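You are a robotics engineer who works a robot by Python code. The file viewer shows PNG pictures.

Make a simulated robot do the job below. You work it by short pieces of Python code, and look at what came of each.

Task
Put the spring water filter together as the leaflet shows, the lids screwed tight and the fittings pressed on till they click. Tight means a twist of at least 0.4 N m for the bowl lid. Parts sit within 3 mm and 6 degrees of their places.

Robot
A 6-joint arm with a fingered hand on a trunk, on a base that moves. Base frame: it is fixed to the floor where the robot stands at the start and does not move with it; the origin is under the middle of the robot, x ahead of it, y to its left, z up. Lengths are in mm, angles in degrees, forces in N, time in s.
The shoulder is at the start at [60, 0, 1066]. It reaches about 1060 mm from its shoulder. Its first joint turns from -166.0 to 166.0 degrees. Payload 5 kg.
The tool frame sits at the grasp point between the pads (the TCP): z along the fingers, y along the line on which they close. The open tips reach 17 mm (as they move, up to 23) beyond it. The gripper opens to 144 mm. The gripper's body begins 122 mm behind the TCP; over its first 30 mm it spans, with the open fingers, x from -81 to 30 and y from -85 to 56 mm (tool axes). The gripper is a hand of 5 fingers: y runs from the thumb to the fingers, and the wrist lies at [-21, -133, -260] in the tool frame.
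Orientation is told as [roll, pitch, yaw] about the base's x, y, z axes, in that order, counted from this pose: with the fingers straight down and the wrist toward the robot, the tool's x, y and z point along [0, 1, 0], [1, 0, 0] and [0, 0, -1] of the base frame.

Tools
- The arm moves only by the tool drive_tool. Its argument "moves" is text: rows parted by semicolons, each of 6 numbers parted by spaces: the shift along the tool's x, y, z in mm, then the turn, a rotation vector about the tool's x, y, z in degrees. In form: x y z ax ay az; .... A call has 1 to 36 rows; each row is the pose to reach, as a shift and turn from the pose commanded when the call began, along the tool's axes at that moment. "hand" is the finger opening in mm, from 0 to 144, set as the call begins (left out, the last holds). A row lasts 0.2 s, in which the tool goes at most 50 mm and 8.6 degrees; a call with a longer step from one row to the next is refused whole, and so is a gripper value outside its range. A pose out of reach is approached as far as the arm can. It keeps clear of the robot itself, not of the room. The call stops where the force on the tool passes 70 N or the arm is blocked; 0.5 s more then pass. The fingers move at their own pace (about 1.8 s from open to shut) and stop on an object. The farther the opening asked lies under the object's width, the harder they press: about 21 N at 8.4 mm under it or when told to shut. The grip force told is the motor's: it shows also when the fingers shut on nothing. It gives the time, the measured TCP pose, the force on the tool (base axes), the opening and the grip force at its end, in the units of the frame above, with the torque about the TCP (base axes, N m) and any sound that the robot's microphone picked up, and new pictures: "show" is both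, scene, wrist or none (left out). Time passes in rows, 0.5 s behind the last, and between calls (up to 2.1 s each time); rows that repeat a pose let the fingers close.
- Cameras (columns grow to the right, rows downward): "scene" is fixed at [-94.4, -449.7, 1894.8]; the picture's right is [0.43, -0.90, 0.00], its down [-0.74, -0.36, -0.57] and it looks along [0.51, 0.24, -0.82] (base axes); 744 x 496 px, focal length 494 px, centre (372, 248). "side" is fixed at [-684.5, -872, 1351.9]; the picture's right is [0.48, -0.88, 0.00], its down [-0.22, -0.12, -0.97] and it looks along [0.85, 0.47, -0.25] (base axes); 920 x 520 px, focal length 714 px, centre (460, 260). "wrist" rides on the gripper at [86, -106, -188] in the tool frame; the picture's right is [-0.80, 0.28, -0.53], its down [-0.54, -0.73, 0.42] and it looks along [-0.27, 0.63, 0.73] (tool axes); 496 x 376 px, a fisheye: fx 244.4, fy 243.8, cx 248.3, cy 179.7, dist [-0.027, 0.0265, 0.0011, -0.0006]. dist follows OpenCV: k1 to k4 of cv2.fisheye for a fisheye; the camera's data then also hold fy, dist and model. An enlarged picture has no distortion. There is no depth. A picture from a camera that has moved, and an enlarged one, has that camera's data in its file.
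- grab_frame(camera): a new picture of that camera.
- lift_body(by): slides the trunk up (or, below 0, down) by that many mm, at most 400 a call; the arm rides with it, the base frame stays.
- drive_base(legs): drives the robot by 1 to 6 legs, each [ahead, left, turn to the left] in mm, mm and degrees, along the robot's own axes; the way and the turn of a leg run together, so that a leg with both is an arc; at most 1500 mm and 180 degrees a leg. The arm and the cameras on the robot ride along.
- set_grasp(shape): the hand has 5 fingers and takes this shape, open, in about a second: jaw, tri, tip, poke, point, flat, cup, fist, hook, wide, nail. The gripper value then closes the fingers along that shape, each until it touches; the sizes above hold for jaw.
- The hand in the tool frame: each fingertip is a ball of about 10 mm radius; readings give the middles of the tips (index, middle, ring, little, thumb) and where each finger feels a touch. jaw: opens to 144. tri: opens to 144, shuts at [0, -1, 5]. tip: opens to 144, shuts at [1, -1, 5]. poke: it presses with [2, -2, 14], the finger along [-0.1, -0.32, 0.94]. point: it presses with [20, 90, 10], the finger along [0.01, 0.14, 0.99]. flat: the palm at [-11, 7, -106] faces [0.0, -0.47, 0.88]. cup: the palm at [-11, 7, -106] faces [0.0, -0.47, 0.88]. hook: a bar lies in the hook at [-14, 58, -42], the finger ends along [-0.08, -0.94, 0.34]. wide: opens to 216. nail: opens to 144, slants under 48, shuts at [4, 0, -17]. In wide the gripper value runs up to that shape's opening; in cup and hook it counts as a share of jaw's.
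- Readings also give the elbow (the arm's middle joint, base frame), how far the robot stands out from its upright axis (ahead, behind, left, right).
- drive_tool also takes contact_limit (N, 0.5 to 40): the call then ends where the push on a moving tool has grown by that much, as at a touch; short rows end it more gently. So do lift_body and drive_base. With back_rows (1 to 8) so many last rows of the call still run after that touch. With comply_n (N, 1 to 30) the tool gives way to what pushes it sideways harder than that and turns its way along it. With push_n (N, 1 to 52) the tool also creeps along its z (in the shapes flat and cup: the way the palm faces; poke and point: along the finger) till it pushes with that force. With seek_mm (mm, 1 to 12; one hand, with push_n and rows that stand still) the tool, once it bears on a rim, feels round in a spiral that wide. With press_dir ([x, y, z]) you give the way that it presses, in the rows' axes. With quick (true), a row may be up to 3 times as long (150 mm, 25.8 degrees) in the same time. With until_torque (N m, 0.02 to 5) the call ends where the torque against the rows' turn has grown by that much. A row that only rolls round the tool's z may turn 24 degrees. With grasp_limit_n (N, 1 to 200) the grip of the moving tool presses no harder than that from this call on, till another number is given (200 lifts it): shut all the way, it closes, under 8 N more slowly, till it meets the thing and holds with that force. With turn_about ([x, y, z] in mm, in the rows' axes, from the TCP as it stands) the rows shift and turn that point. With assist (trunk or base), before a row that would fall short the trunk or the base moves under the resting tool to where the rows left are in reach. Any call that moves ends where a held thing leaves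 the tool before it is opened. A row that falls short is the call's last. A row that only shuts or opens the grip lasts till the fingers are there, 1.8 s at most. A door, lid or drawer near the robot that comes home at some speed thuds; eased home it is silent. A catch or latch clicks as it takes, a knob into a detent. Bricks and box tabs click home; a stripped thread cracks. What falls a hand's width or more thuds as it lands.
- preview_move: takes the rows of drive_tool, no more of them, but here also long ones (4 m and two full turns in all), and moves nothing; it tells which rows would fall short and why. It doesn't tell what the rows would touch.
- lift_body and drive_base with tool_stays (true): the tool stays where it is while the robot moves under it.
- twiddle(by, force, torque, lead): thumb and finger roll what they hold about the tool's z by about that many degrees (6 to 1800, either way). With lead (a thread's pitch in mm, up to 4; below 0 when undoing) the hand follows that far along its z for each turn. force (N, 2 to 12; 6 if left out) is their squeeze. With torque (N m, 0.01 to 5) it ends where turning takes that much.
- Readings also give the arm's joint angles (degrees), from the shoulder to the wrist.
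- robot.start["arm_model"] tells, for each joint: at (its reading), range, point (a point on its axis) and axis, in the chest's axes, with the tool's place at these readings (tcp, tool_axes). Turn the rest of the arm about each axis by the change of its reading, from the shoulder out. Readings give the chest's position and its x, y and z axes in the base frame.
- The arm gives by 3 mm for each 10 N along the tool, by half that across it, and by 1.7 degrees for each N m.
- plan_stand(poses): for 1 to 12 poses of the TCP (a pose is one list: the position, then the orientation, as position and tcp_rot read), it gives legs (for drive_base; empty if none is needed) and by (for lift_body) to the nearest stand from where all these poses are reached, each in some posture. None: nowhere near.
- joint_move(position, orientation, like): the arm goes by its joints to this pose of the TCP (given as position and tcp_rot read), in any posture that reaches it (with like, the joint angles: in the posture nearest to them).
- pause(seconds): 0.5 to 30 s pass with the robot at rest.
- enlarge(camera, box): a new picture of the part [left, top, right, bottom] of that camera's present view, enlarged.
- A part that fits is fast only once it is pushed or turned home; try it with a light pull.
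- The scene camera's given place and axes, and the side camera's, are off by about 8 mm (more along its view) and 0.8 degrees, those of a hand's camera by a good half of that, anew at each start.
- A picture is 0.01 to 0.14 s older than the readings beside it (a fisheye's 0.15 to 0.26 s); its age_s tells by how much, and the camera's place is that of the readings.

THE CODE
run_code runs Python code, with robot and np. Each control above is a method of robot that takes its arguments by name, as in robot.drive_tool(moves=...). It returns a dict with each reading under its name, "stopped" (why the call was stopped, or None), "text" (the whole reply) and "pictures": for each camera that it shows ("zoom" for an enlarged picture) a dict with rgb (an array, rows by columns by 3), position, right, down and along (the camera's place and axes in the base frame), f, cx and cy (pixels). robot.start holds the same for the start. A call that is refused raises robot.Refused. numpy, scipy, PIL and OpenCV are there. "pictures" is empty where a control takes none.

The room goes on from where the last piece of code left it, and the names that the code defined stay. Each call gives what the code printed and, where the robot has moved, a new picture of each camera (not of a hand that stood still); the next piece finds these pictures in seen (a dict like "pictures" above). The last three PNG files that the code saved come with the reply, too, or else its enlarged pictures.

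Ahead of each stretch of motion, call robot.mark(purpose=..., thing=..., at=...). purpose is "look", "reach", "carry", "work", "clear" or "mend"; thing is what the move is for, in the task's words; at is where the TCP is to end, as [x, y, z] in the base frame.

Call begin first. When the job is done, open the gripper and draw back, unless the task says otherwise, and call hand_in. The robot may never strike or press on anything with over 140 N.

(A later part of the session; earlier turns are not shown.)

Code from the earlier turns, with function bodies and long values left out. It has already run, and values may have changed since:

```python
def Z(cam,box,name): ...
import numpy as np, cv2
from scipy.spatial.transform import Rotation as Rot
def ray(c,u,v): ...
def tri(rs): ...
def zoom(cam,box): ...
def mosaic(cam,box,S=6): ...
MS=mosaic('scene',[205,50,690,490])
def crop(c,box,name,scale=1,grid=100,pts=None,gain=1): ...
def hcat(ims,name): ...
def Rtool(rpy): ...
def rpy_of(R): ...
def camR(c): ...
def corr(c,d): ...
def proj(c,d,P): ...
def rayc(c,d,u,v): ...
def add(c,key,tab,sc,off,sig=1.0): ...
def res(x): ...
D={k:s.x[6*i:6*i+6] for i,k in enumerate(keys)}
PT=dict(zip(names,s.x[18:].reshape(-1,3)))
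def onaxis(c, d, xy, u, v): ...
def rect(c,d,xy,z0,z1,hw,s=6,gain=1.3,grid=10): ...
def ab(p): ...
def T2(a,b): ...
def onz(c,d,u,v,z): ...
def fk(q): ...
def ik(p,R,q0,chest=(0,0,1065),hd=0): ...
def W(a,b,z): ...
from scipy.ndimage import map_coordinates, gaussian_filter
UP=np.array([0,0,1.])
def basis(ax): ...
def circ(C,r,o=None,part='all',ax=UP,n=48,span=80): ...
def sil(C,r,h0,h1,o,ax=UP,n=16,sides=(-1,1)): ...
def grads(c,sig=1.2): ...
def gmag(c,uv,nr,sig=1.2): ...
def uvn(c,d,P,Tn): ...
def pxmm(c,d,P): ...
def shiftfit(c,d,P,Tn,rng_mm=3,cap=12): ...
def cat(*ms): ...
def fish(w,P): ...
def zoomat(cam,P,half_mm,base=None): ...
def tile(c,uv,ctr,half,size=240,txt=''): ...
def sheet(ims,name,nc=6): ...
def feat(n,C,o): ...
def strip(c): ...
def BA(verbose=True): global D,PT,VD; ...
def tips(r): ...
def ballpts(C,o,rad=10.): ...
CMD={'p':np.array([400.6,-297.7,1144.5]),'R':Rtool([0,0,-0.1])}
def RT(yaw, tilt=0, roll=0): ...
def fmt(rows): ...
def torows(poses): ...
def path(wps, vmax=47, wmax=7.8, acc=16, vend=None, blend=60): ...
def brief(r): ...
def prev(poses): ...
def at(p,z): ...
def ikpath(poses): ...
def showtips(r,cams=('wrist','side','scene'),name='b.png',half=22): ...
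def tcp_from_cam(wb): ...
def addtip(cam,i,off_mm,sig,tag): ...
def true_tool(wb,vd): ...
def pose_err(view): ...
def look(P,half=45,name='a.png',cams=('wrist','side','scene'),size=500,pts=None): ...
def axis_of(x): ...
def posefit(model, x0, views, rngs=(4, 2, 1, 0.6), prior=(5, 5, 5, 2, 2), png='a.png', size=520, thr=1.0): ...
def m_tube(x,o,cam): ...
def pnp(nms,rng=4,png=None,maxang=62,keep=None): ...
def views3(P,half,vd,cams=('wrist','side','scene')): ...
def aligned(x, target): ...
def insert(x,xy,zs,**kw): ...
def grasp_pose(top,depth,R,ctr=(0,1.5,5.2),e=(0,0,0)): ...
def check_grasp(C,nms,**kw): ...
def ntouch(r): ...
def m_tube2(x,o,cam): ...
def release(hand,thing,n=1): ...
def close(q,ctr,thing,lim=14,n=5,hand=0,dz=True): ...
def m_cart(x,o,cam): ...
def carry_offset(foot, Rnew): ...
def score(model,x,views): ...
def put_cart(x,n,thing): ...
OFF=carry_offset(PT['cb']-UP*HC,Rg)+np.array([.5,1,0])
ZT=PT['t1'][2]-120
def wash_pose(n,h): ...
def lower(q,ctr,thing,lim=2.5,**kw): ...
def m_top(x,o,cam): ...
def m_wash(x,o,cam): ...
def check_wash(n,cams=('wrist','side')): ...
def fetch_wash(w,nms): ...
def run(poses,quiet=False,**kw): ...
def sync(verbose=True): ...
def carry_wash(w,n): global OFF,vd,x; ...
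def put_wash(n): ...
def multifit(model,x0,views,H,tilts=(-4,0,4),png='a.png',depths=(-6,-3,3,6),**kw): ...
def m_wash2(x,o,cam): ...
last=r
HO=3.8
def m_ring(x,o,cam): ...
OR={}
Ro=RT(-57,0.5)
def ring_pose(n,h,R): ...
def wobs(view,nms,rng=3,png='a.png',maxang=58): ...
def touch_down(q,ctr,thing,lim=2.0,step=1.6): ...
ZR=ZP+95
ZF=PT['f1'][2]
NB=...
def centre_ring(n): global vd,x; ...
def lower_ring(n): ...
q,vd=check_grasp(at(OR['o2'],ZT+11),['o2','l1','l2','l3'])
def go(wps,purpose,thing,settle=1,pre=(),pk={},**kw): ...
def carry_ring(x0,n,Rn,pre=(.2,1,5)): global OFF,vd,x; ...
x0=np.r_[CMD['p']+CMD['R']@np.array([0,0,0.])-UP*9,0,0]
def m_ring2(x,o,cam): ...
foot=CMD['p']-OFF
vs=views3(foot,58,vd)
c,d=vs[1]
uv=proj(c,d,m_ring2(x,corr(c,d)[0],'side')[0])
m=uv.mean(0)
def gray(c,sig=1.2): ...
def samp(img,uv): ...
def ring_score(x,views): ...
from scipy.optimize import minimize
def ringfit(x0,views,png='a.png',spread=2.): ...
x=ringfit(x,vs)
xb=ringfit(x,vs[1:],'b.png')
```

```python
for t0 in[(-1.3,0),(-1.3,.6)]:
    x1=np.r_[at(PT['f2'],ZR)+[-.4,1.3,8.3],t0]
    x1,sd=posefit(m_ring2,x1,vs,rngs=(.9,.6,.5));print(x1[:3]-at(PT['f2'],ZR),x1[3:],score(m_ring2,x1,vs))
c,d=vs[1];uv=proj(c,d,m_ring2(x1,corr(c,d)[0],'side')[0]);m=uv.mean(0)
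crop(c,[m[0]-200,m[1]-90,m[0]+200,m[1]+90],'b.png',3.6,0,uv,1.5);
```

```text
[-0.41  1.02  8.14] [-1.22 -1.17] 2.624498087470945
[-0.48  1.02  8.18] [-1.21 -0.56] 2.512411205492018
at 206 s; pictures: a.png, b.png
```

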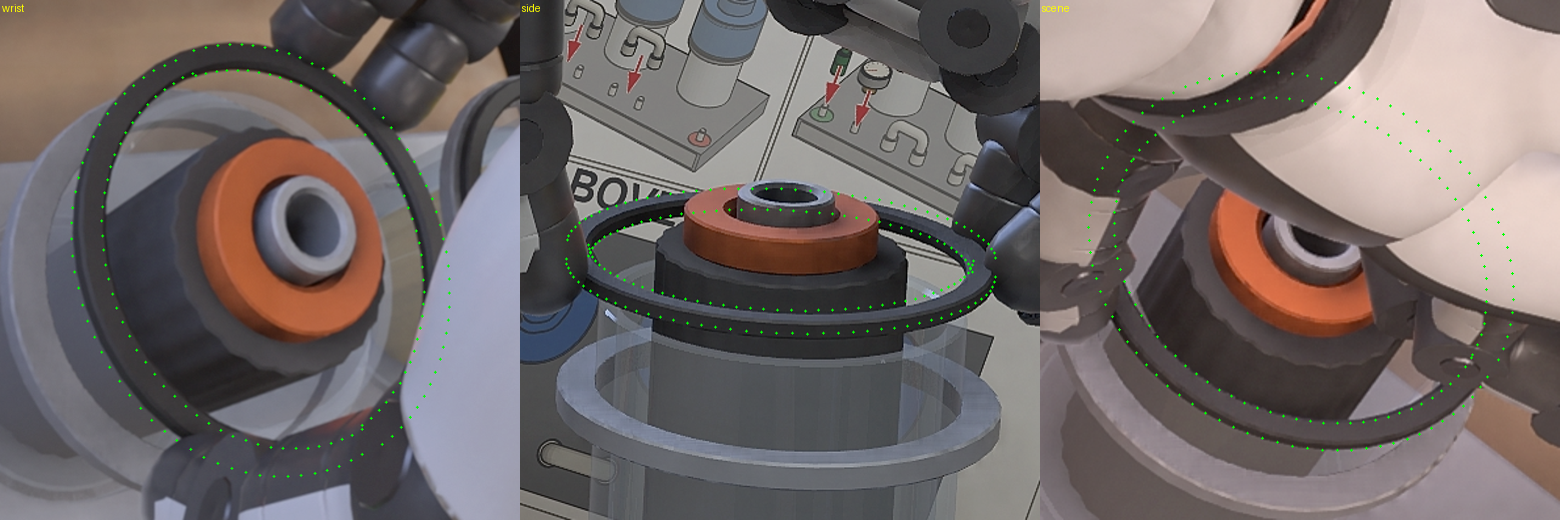

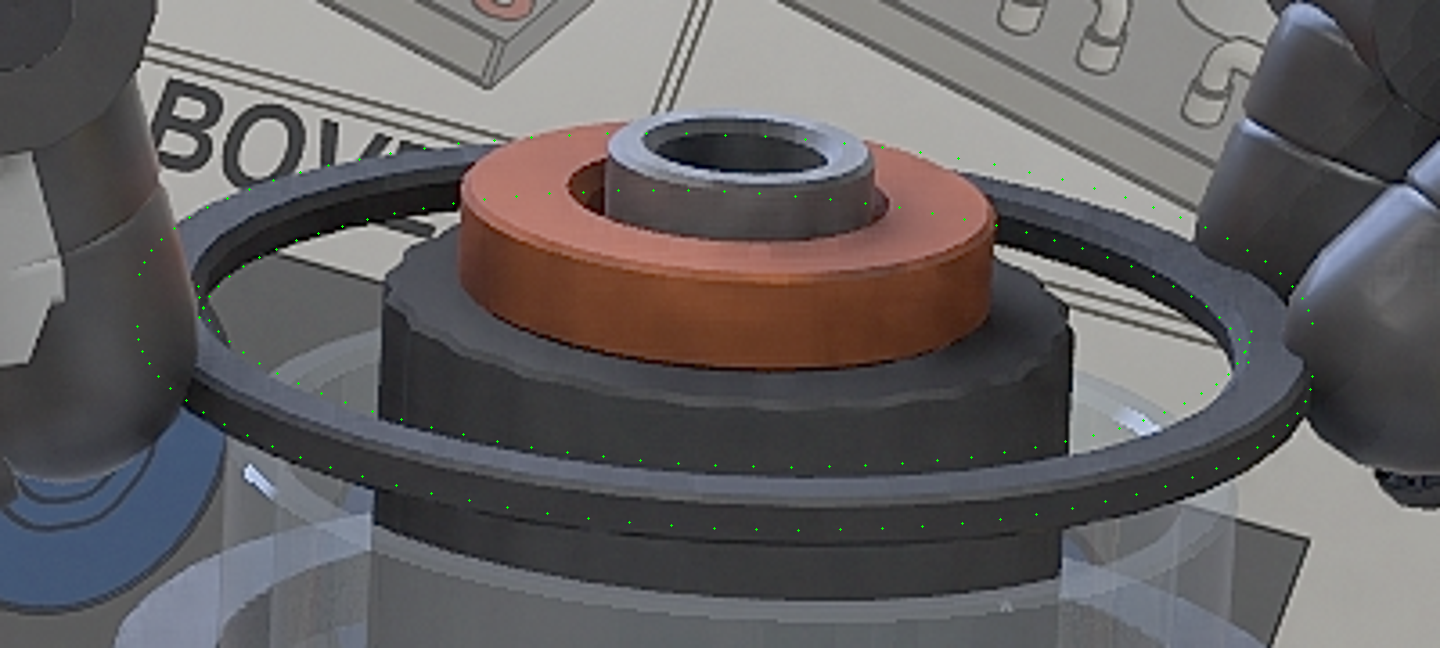

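```python
x=np.r_[at(PT['f2'],ZR)+[-.3,1.1,7.4],-1.,-.4]
def centre_ring(n):
    global x,vd
    robot.mark(purpose='carry',thing='O-ring',at=aligned(x,at(PT[n],ZF+3))[0].tolist())
    r=run([aligned(x,at(PT[n],z)) for z in((x[2]+ZR+3.5)/2,ZR+3.5,ZR+3.3,ZR+3.3)],quiet=True)
    vd=pnp(NB[n],maxang=58);foot=at(PT[n],ZR+3.3);vs=views3(foot,58,vd,('wrist','side'))
    x,sd=multifit(m_ring2,np.r_[foot,0,0],vs,HO,tilts=(-1,1),depths=(-1,1),rngs=(1.5,1,.6))
    print(x,'ring - rim',x[:3]-at(PT[n],ZR))
    c,d=vs[1];uv=proj(c,d,m_ring2(x,corr(c,d)[0],'side')[0]);m=uv.mean(0)
    crop(c,[m[0]-200,m[1]-90,m[0]+200,m[1]+90],'b.png',3.6,0,uv,1.5);
centre_ring('f2')
```

```text
pnp [-1.25 -0.83  0.48  0.   -0.01  0.07] {'f1': 0.9, 'dg': 1.3, 'dr': 0.2, 's0': 1.9, 's1': 1.0, 's2': 0.9, 's3': 1.1, 's4': 0.1, 's5': 0.2}
score 3.41
[ 460.29 -584.97  968.27    0.75   -0.02] ring - rim [1.78 0.   3.39]
at 207 s; pictures: scene, wrist, side, a.png, b.png
```

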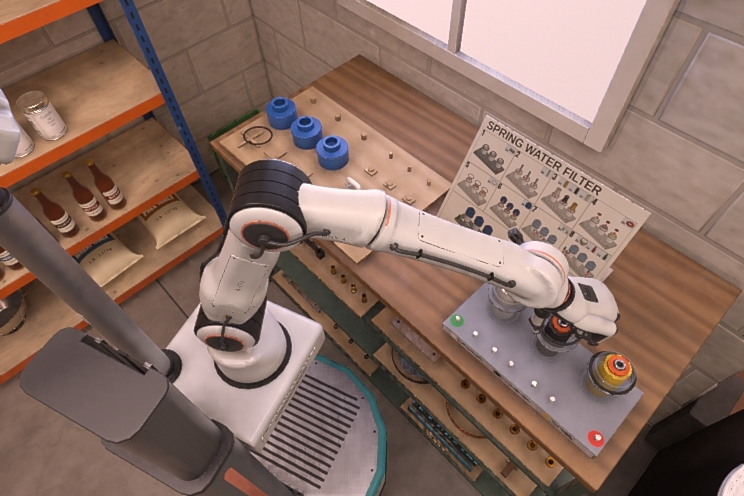

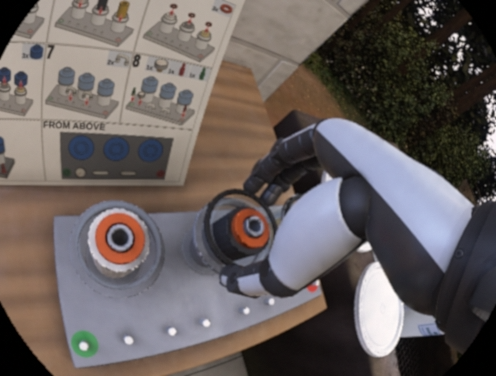

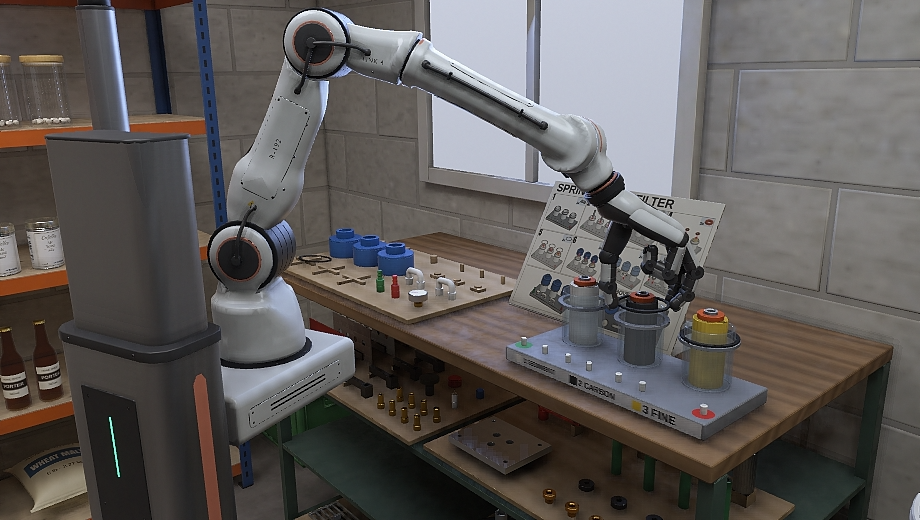

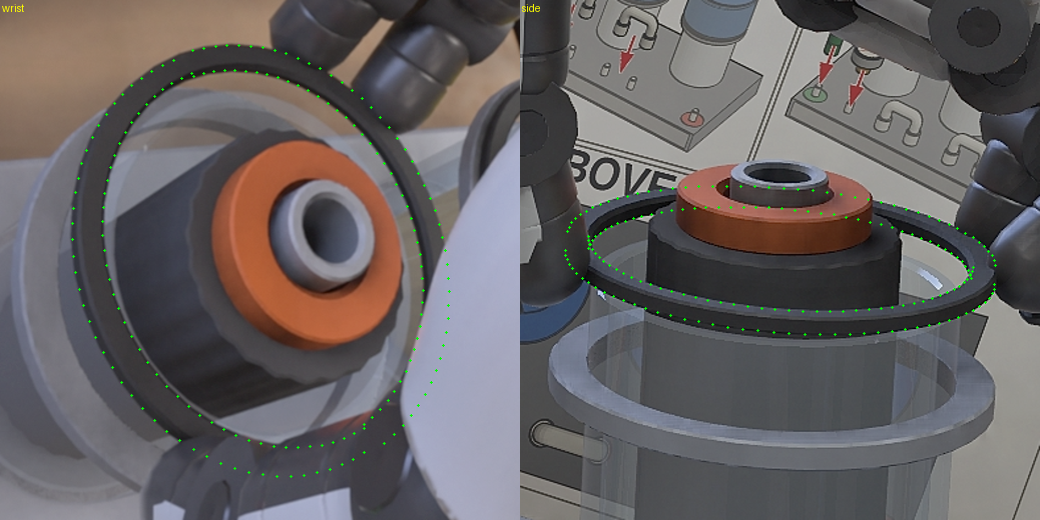

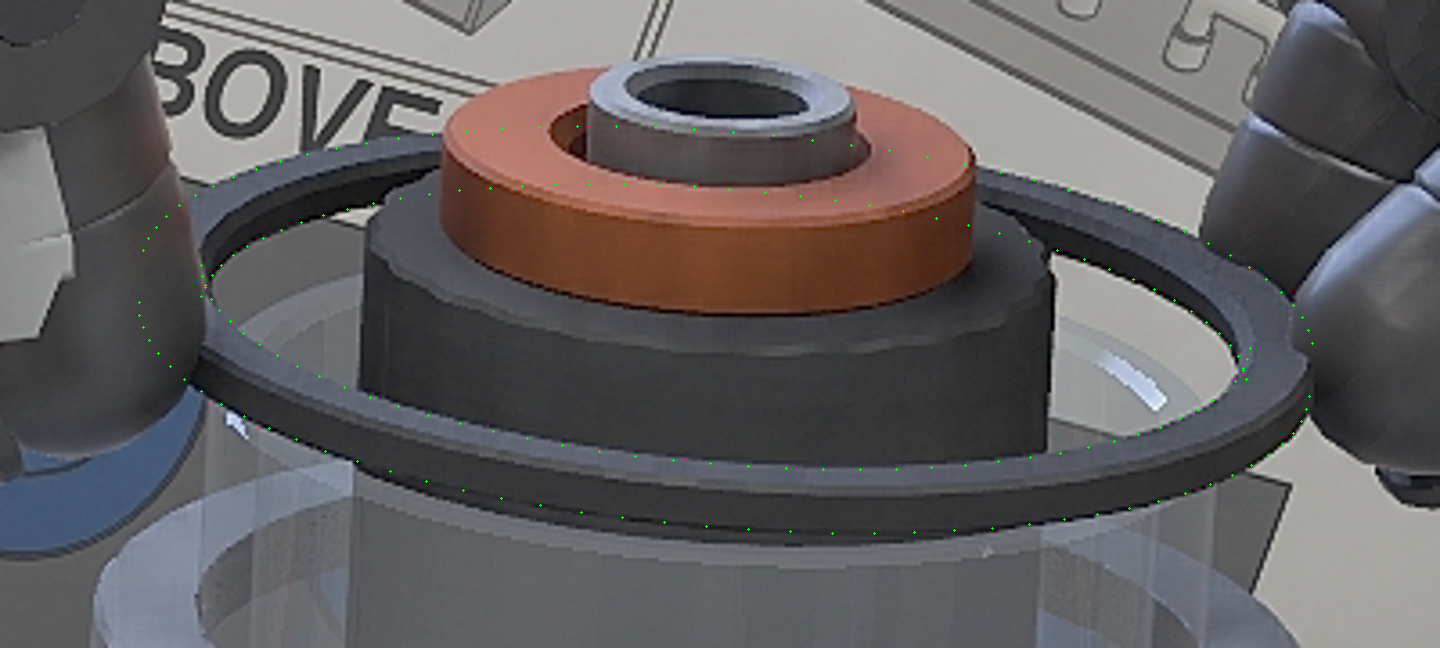

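```python
def lower_ring(n):
    x[3:]=0
    r=insert(x,PT[n],[ZR+2.8,ZR+1.5,ZR,ZR-2.5,ZR-6,ZR-10,ZR-14,ZF+2.5],contact_limit=2.5)
    look(PT[n],62,'b.png')
lower_ring('f2')
```

```text
t 208.6 stop None pos [456.3, -586.9, 958.4] rot [0.2, 0.4, -57.0] dcmd [ 0.7  -0.15 -0.13] F [-0.5, -0.2, 0.0] T [-0.02, 0.01, 0.0] open 81.9 grip 5.2
    fingertips: [[11.9, 52.8, 5.9], [-11.8, 50.8, 5.4], [-34.5, -7.3, -91.4], [-52.7, -9.7, -98.8], [-0.1, -52.0, 4.0]]
    touch: [[11.9, 43.5, 5.7], [-7.7, 42.8, 6.5], -, -, [0.6, -43.3, 4.7]]
    joint angles: [67.3, 18.1, 0.0, 101.7, 7.8, 28.8, -29.3]
    joints allow a turn about the tool's z of: [0.0, -110.0]
foot z now ~ 949.4748992210298 target 948.0433026556296
at 209 s; pictures: scene, wrist, side, b.png
```

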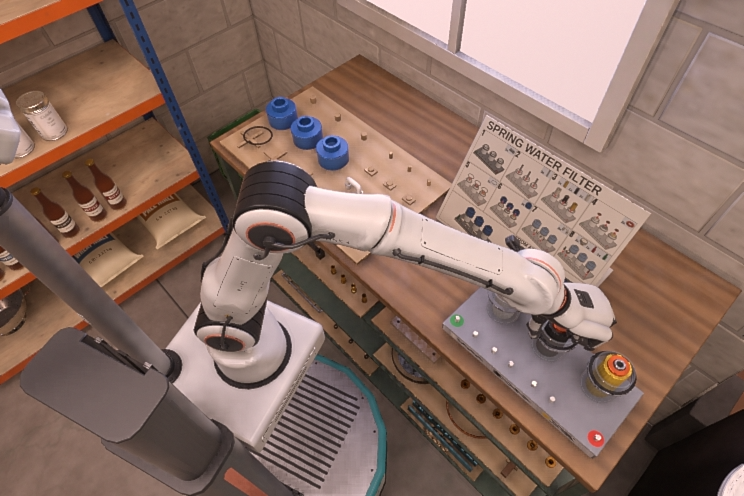

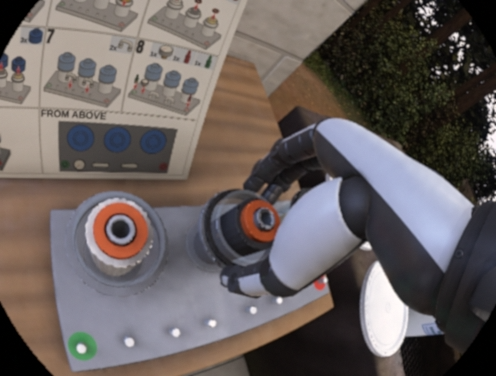

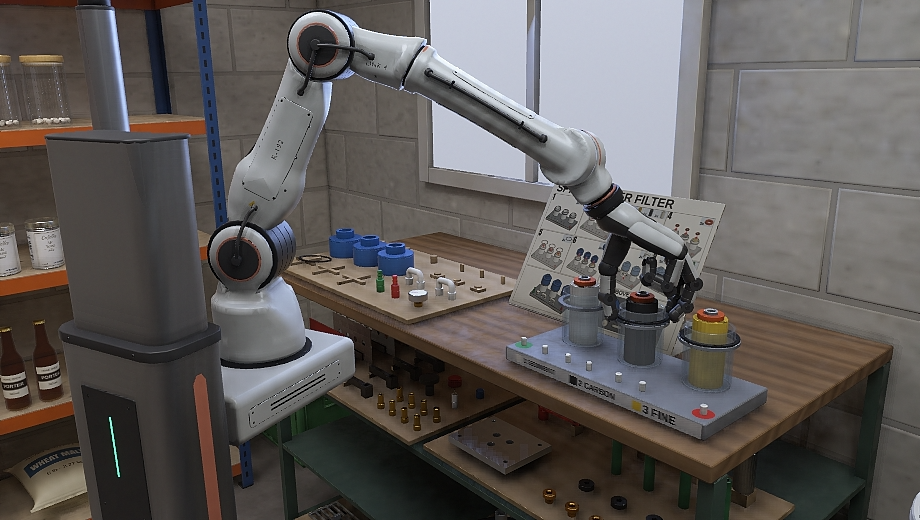

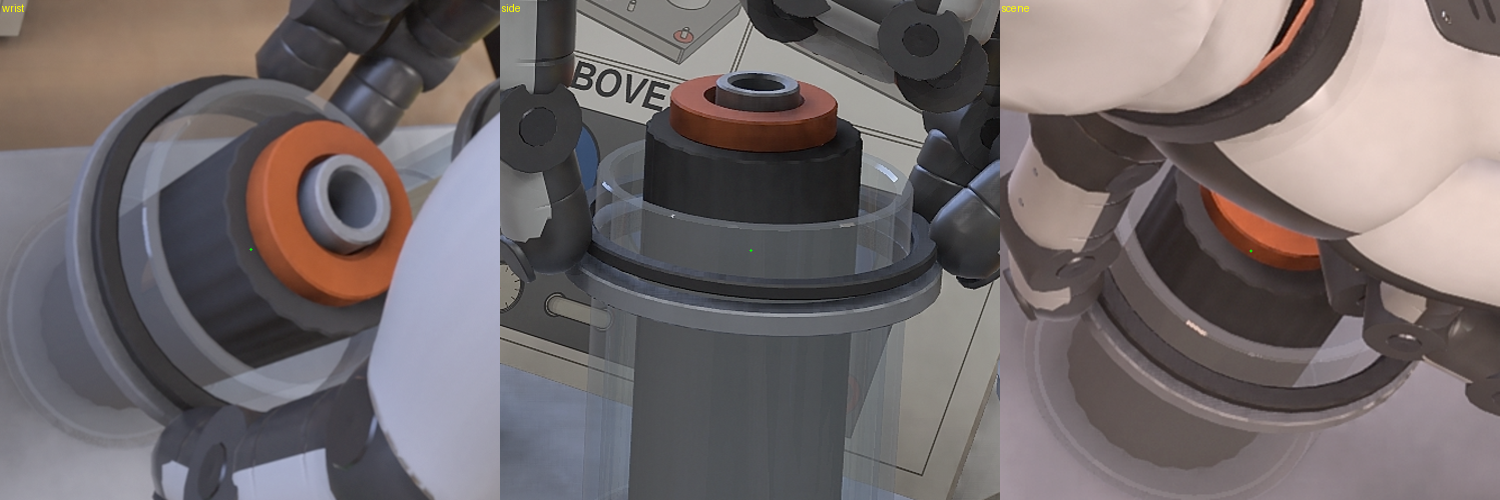

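```python
release(98,'O-ring')
look(PT['f2'],62,'b.png')
R1=RT(62,0.3);ET=np.array([-.5,-.5,0])
tg=ring_pose('o1',24,R1)
wps=[(at(CMD['p'],1040),None,40),(W(600,150,1030),RT(0,.3),120),(tg+UP*100,R1,60),(tg,R1)]
ps=path(wps,vend=5);ikpath(ps);prev(ps)
X1=W(557.2,628.6,0);print(X1)
c1=onz(MS,D['scene'],217.5/.8,384/.8+50,ZT+7.7);print('cross centre',ab(c1),ab(onz(MS,D['scene'],329/.8,482/.8+50,ZT+7.7)),ab(onz(MS,D['scene'],450.5/.8,586/.8+50,ZT+7.7)),ab(OR['o2'][:3]),ab(OR['o3'][:3]))
q=last['joint angles']
for p,R in ps: q,e=ik(p,R,q,last['chest position'])
for yaw in(62,50,40,28,15): q,e=ik(at(X1,ZT+20),RT(yaw,.3),q,last['chest position']);print(yaw,q,e)
```

```text
released t 210.1 open 98.9 touch None F [0.8, -0.7, 0.5]
q min [-24.86 -17.5   83.13   2.03  30.52 -77.33   0.  ] max [ 67.33  36.93 130.57  31.27  45.8  -28.14   0.  ] step [6.19 6.52 7.98 4.14 5.18 4.36 0.  ]
28 rows: every row is in reach
fingertips at the last pose, as now bent (base frame): [[780.0, 437.0, 874.0], [802.0, 426.0, 874.0], [789.0, 354.0, 959.0], [804.0, 345.0, 972.0], [735.0, 326.0, 876.0]]
[742.83 392.18   0.  ]
cross centre [556.5  629.54 863.98] [554.42 510.38 863.98] [553.7  391.26 863.98] [555.67 510.56 863.75] [558.02 389.14 863.75]
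62 [-26.79  35.28   0.    88.6   32.97  36.28 -76.45] 1.8718695290903678e-13
50 [-29.    32.82   0.    92.64  27.51  26.31 -55.7 ] 4.420285759277455e-13
40 [-31.16  31.47   0.    94.83  12.87  20.27 -29.36] 5.982609790561091e-13
28 [-33.98  30.76   0.    95.97 -17.68  19.08  12.33] 3.878309419043201e-13
15 [-37.09  31.13   0.    95.36 -43.32  25.93  45.95] 5.313888427420765e-13
at 210 s; pictures: scene, wrist, side, b.png
```

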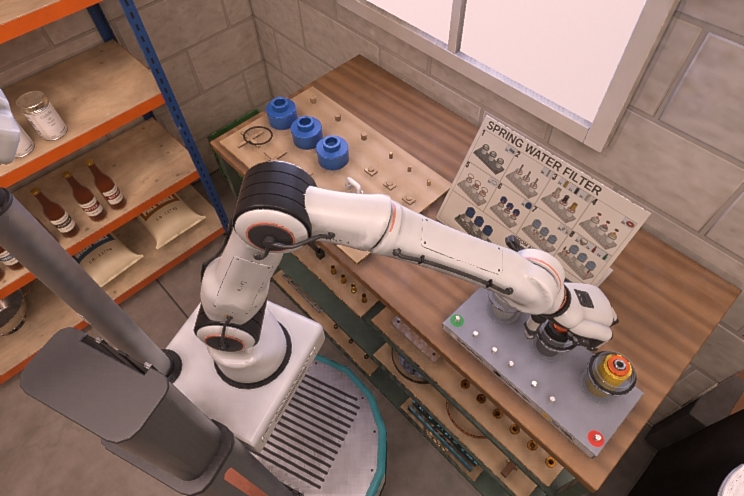

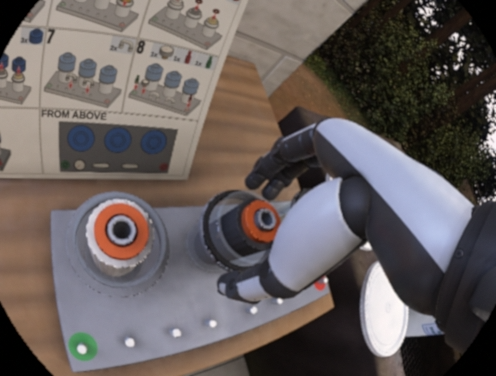

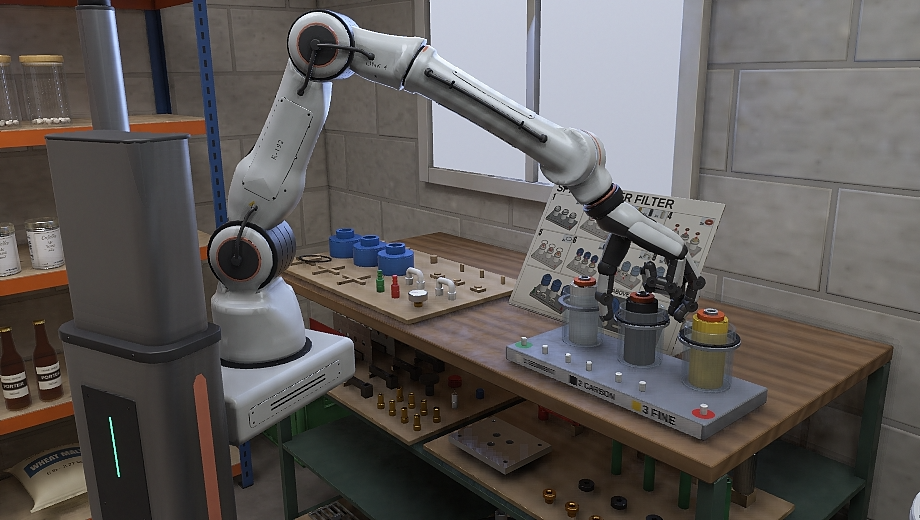

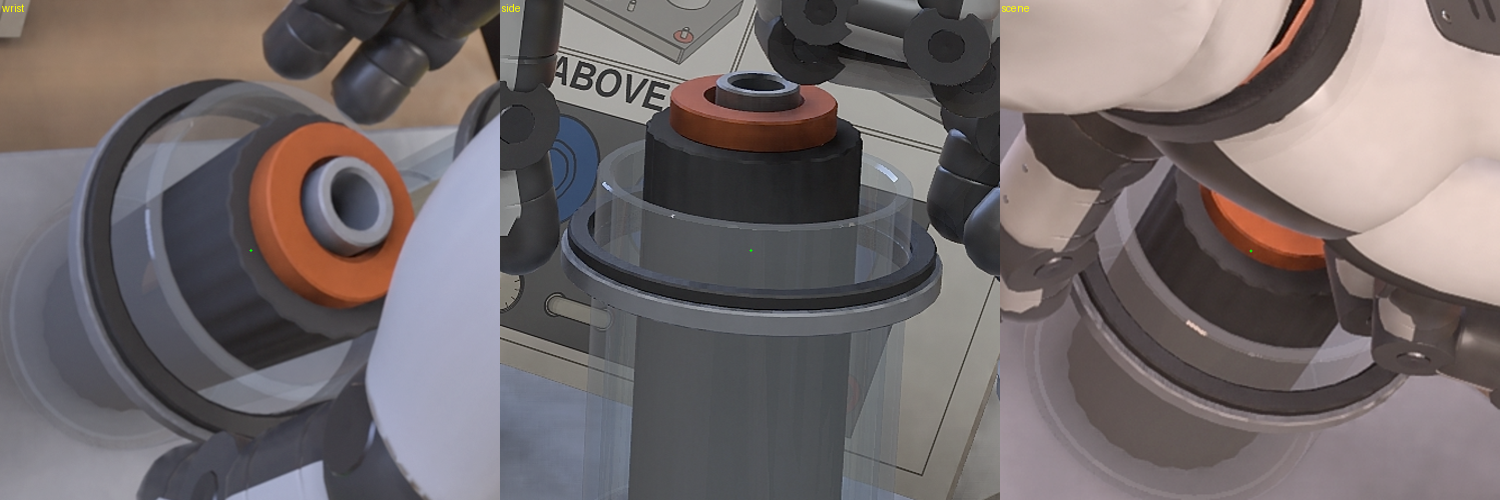

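```python
r=go(wps,'reach','O-ring',settle=2,pk=dict(vend=5))
vd=pnp(['l1','l2','l3'],maxang=65,png='b.png')
wb=robot.grab_frame(camera='wrist')['pictures']['wrist'];p,R=true_tool(wb,vd);print('true-cmd',p-CMD['p'])
xo1,sd=posefit(m_ring2,OR['o1'],views3(OR['o1'][:3],60,vd),rngs=(2,1,.6),png='c.png');print('o1',xo1,OR['o1'])
print('in tool',R.T@(at(OR['o1'],ZT+11)-p))
xo1w,sd=posefit(m_ring2,OR['o1'],views3(OR['o1'][:3],60,vd,('wrist',)),rngs=(3,2,1,.6),prior=(5,5,.3,.3,.3),png=None);print('wrist only',xo1w,R.T@(at(xo1w,ZT+11)-p))
look(OR['o1'][:3],80);
```

```text
t 217.1 stop None pos [765.9, 380.5, 880.7] rot [-0.1, -0.1, 62.1] dcmd [2.25 0.92 0.42] F [-0.2, -0.4, 0.6] T [0.0, 0.03, -0.01] open 99.0 grip 0.1
    mean force: [0.04, -0.03, -0.05]
    fingertips: [[12.7, 58.5, 5.7], [-12.1, 58.2, 6.5], [-34.5, -10.2, -79.0], [-50.9, -12.2, -87.9], [-0.3, -61.1, 4.2]]
    joint angles: [-24.7, 36.8, 0.0, 85.4, 31.2, 39.2, -77.6]
    joints allow a turn about the tool's z of: [20.0, -60.0]
pnp [-1.04 -0.43 -0.71  0.01 -0.04  0.01] {'l1': 0.7, 'l2': 0.6}
true-cmd [-0.54 -0.21 -0.65]
o1 [763.33 379.6  861.17   2.61   6.56] [763.02 379.48 861.26   2.67   6.4 ]
in tool [ 0.14  0.04 12.35]
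wrist only [763.52 379.69 860.99   2.33   6.6 ] [-0.21  0.46 12.35]
at 217 s; pictures: scene, wrist, side, b.png, c.png, a.png
```

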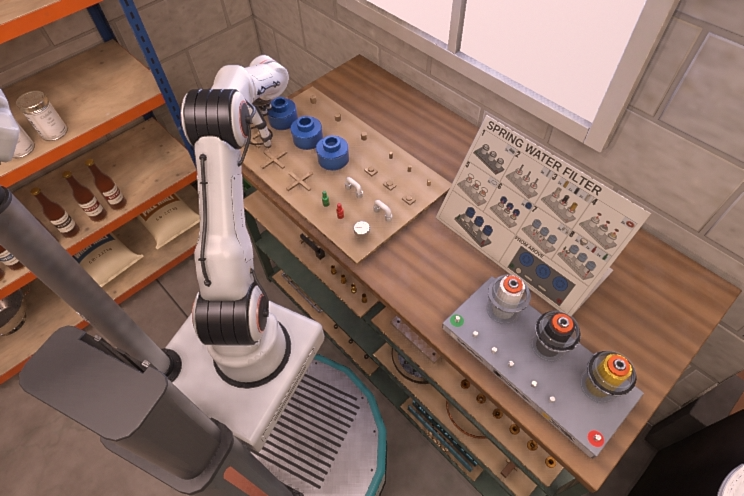

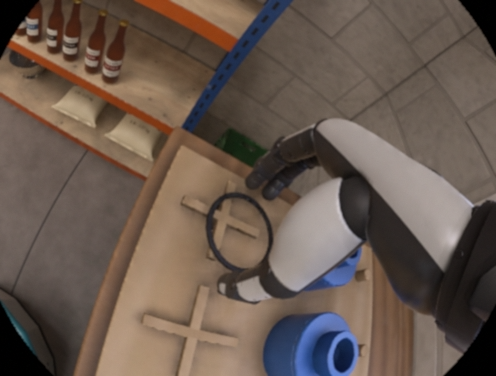

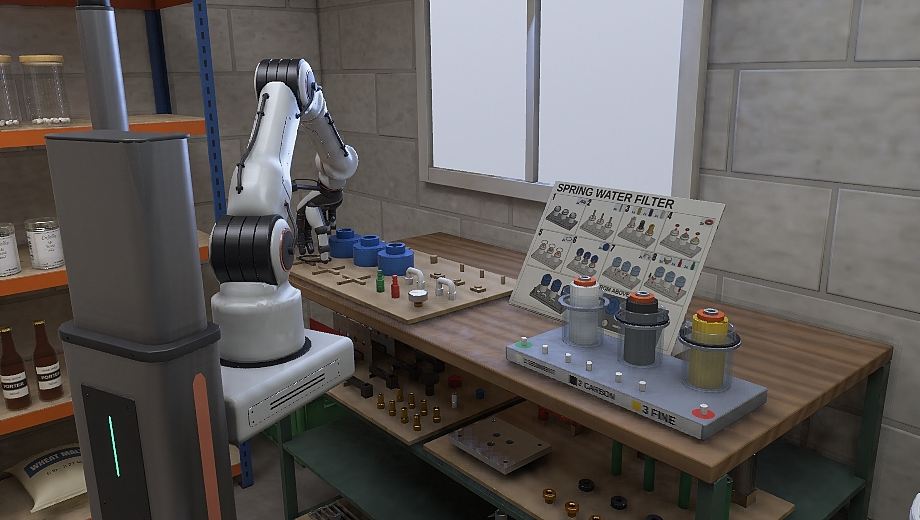

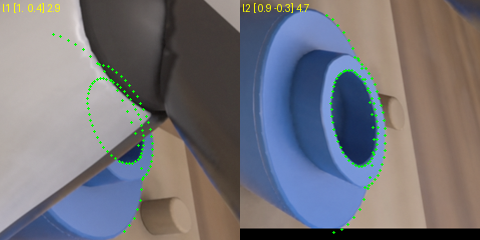

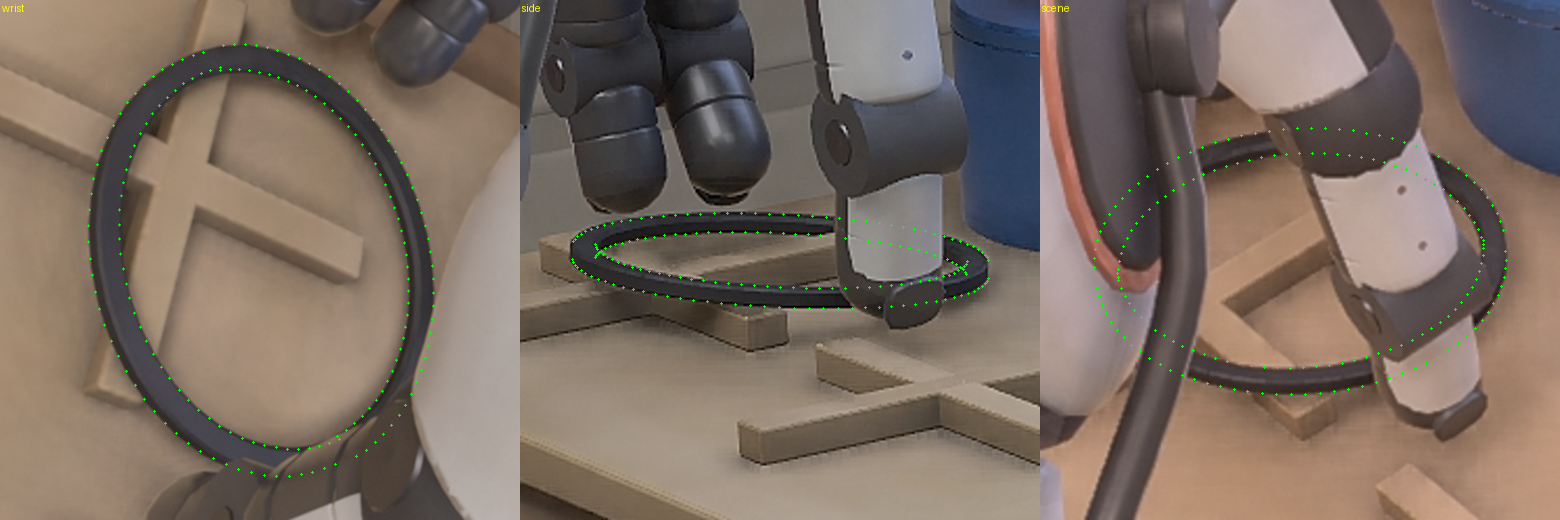

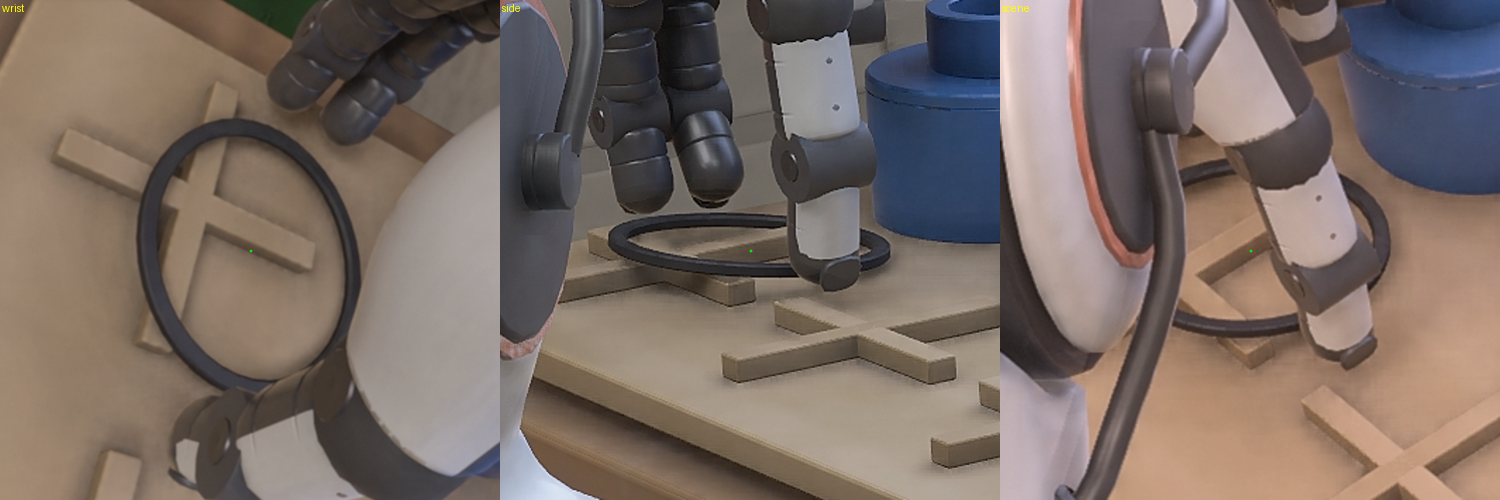

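```python
q=np.array([0,.25,12.35])
r=touch_down(q,(-.5,.3,4.8),'O-ring')
zTD=CMD['p'][2]
r=run([(CMD['p'],CMD['R'])]*3,hand=0,grasp_limit_n=3)
vd=pnp(['l1','l2'],maxang=65)
xo,sd=posefit(m_ring2,xo1,views3(OR['o1'][:3],60,vd),rngs=(3,2,1,.6),png='c.png');print('o1',xo,xo-xo1)
look(OR['o1'][:3],70);
```

```text
t 218.9 stop stopped in row 5: the force on the tool changed by as much as was asked; the commanded pose now lies on the row's line, as far along as the tool got pos [762.5, 381.9, 873.7] rot [-0.2, -0.2, 62.1] dcmd [0. 0. 0.] F [0.1, 0.6, 1.0] T [0.03, -0.02, 0.01] open 98.9 grip 0.0
    fingertips: [[12.7, 58.5, 5.7], [-12.1, 58.2, 6.5], [-34.5, -10.2, -79.0], [-50.9, -12.2, -87.9], [-0.3, -61.1, 4.2]]
    touch: [-, [-18.0, 59.2, 18.1], -, -, -]
    joint angles: [-24.9, 37.0, 0.0, 86.0, 32.2, 38.4, -78.3]
    joints allow a turn about the tool's z of: [20.0, -70.0]
    stopped in row 5: the force on the tool changed by as much as was asked; the commanded pose now lies on the row's line, as far along as the tool got
sync dp [ 0.63 -1.43 -0.64] dR [ 0.18  0.12 -0.1 ]
t 220.5 stop None pos [762.4, 382.0, 873.9] rot [-0.2, -0.2, 62.1] dcmd [-0.73  1.53  0.84] F [-0.4, 0.0, 0.8] T [0.03, -0.03, 0.01] open 82.3 grip 2.9
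    mean force: [0.04, 0.1, 1.05]
    fingertips: [[12.7, 50.5, 5.5], [-12.3, 50.8, 6.3], [-35.4, -8.9, -84.4], [-52.8, -9.7, -94.3], [0.6, -53.2, 4.1]]
    touch: [[11.6, 41.8, 7.8], [-13.1, 45.0, 11.9], -, -, [-1.6, -43.9, 7.1]]
    joint angles: [-24.9, 37.0, 0.0, 86.0, 32.2, 38.4, -78.3]
    joints allow a turn about the tool's z of: [20.0, -70.0]
pnp [-0.4  -0.36 -0.79 -0.01 -0.03 -0.03] {'l1': 0.7, 'l2': 0.5}
o1 [763.18 379.29 861.14   2.35   6.58] [-0.15 -0.31 -0.03 -0.26  0.01]
at 221 s; pictures: scene, wrist, side, c.png, a.png
```

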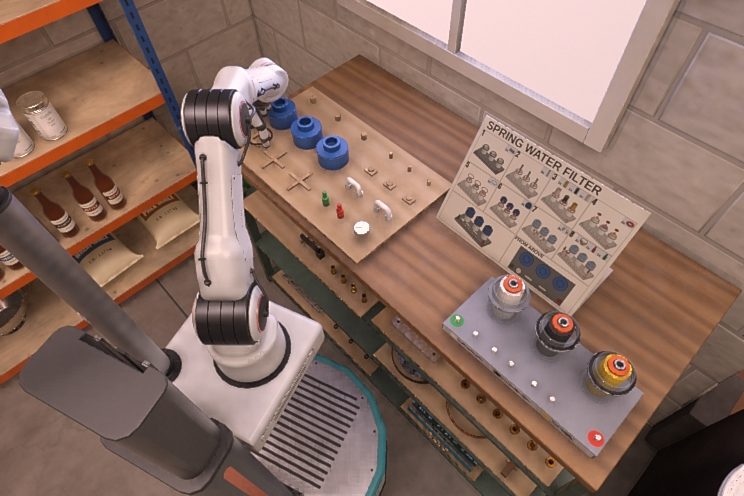

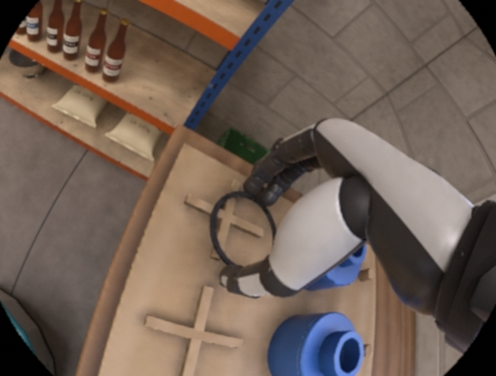

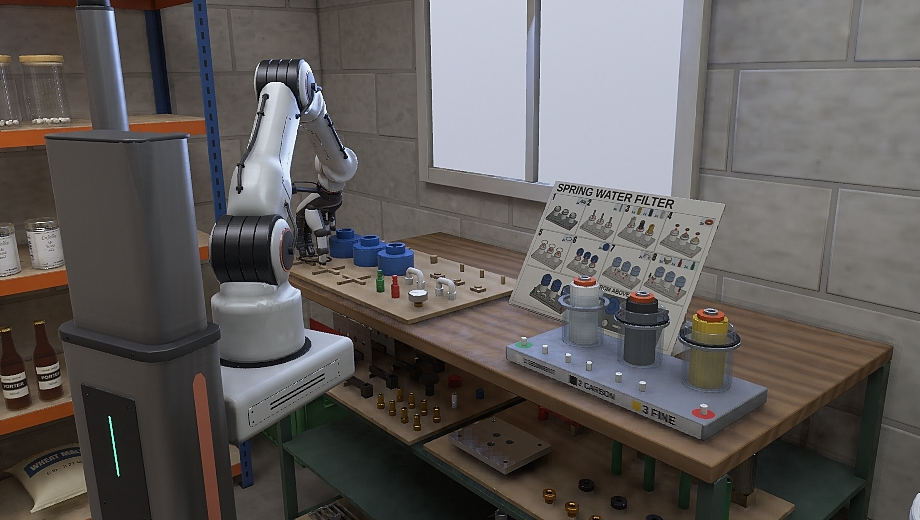

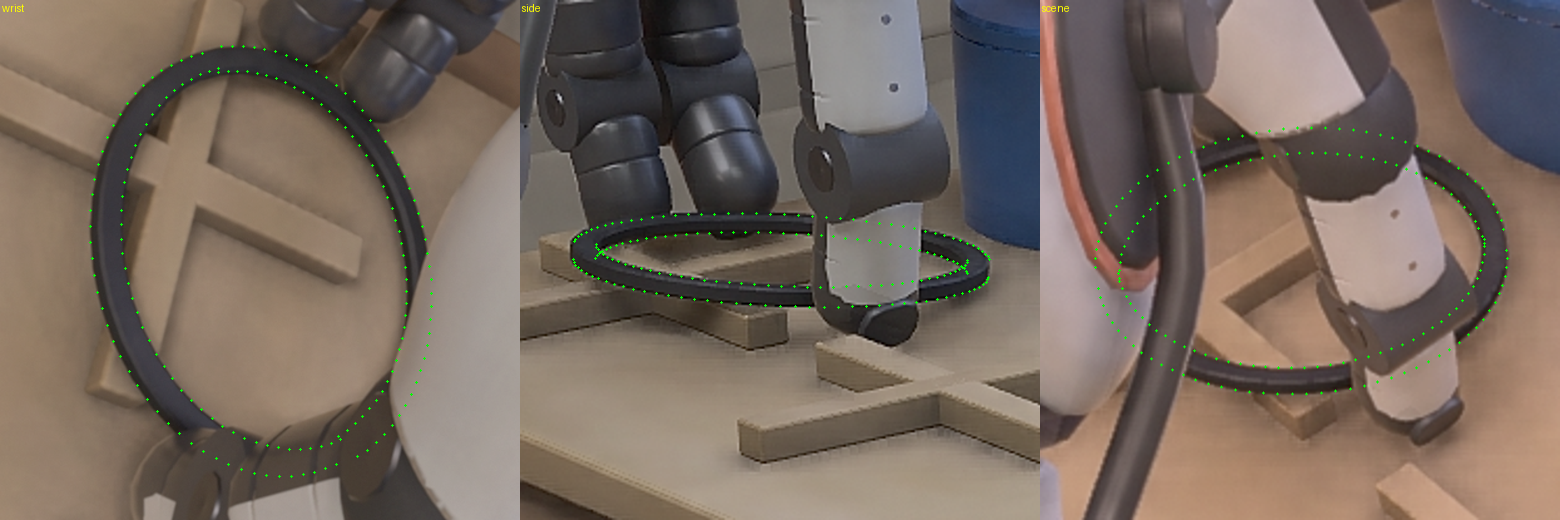

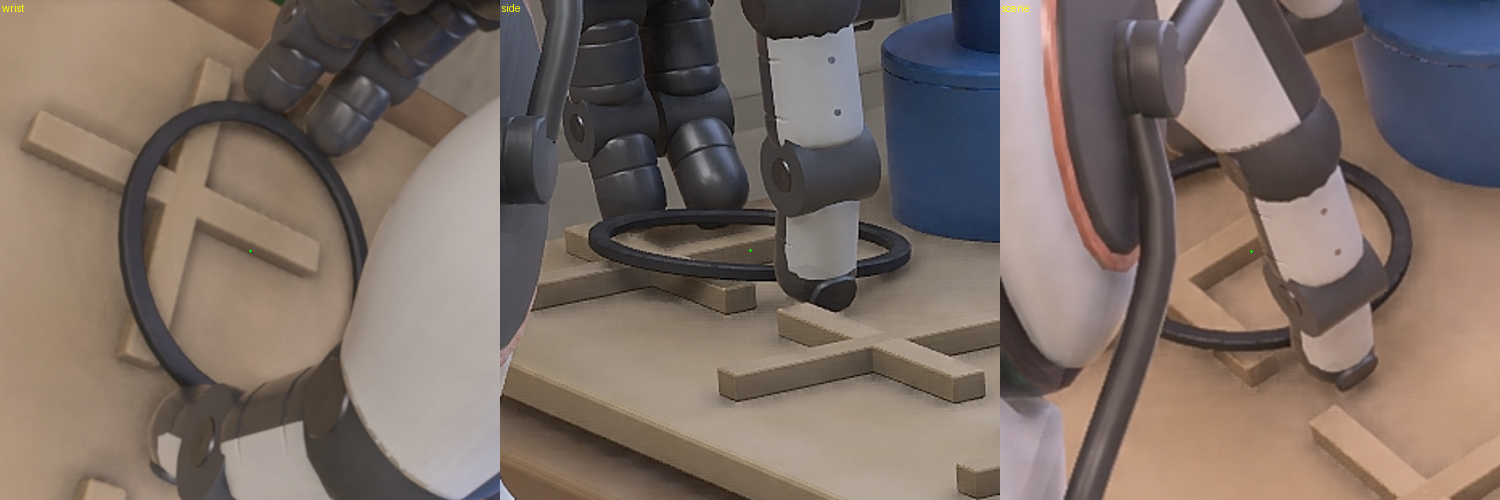

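```python
X1=W(554.3,629.6,0);R2=RT(33,0.3);p0=CMD['p'].copy()
off=R2@CMD['R'].T@(p0-xo[:3]);tgx=at(X1+off,p0[2]+12)
def slerp(Ra,Rb,t): return Rot.from_rotvec(Rot.from_matrix(Rb@Ra.T).as_rotvec()*t).as_matrix()@Ra
Ra=CMD['R'].copy()
ps=[(p0+UP*4,Ra),(p0+UP*11,Ra)]+[(p0+(tgx-p0)*[t,t,0]+UP*h,slerp(Ra,R2,t)) for t,h in[(.12,14),(.37,14.5),(.63,14.5),(.88,13.5),(1,12)]]
robot.mark(purpose='carry',thing='O-ring',at=tgx.tolist())
r=run(ps)
vd=pnp(['l1','l2'],maxang=65)
x0=np.r_[at(X1,xo[2]+12),(Rot.from_euler('z',-29,degrees=True).apply([xo[3],xo[4],0]))[:2]]
xo2,sd=multifit(m_ring2,x0,views3(x0[:3],60,vd,('wrist','side')),HO,tilts=(-3,0,3),depths=(-2,2));print(xo2,xo2-x0)
look(x0[:3],70,'b.png');
```

```text
t 222.5 stop stopped in row 7: the held thing left the tool; the commanded pose is now the measured one pos [742.1, 394.2, 885.7] rot [0.3, 0.0, 36.2] dcmd [0. 0. 0.] F [0.3, -0.2, 0.0] T [-0.04, 0.01, 0.01] open 65.4 grip 0.1
    fingertips: [[13.2, 43.1, 6.5], [-12.2, 41.1, 5.6], [-36.0, -9.5, -79.0], [-51.6, -11.6, -88.6], [0.5, -44.1, 4.0]]
    joint angles: [-31.9, 30.1, 0.0, 95.2, 4.3, 20.7, -17.6]
    joints allow a turn about the tool's z of: [0.0, 0.0]
    stopped in row 7: the held thing left the tool; the commanded pose is now the measured one
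sync dp [-1.44 -2.21  0.3 ] dR [ 0.14 -0.09  0.27]
pnp [ 0.45  0.98 -0.9  -0.08  0.05  0.02] {'l2': 0.3}
score 2.05
[741.5  393.04 871.92   7.68  11.74] [ 1.03 -1.1  -1.21  2.44  7.13]
at 223 s; pictures: scene, wrist, side, a.png, b.png
```

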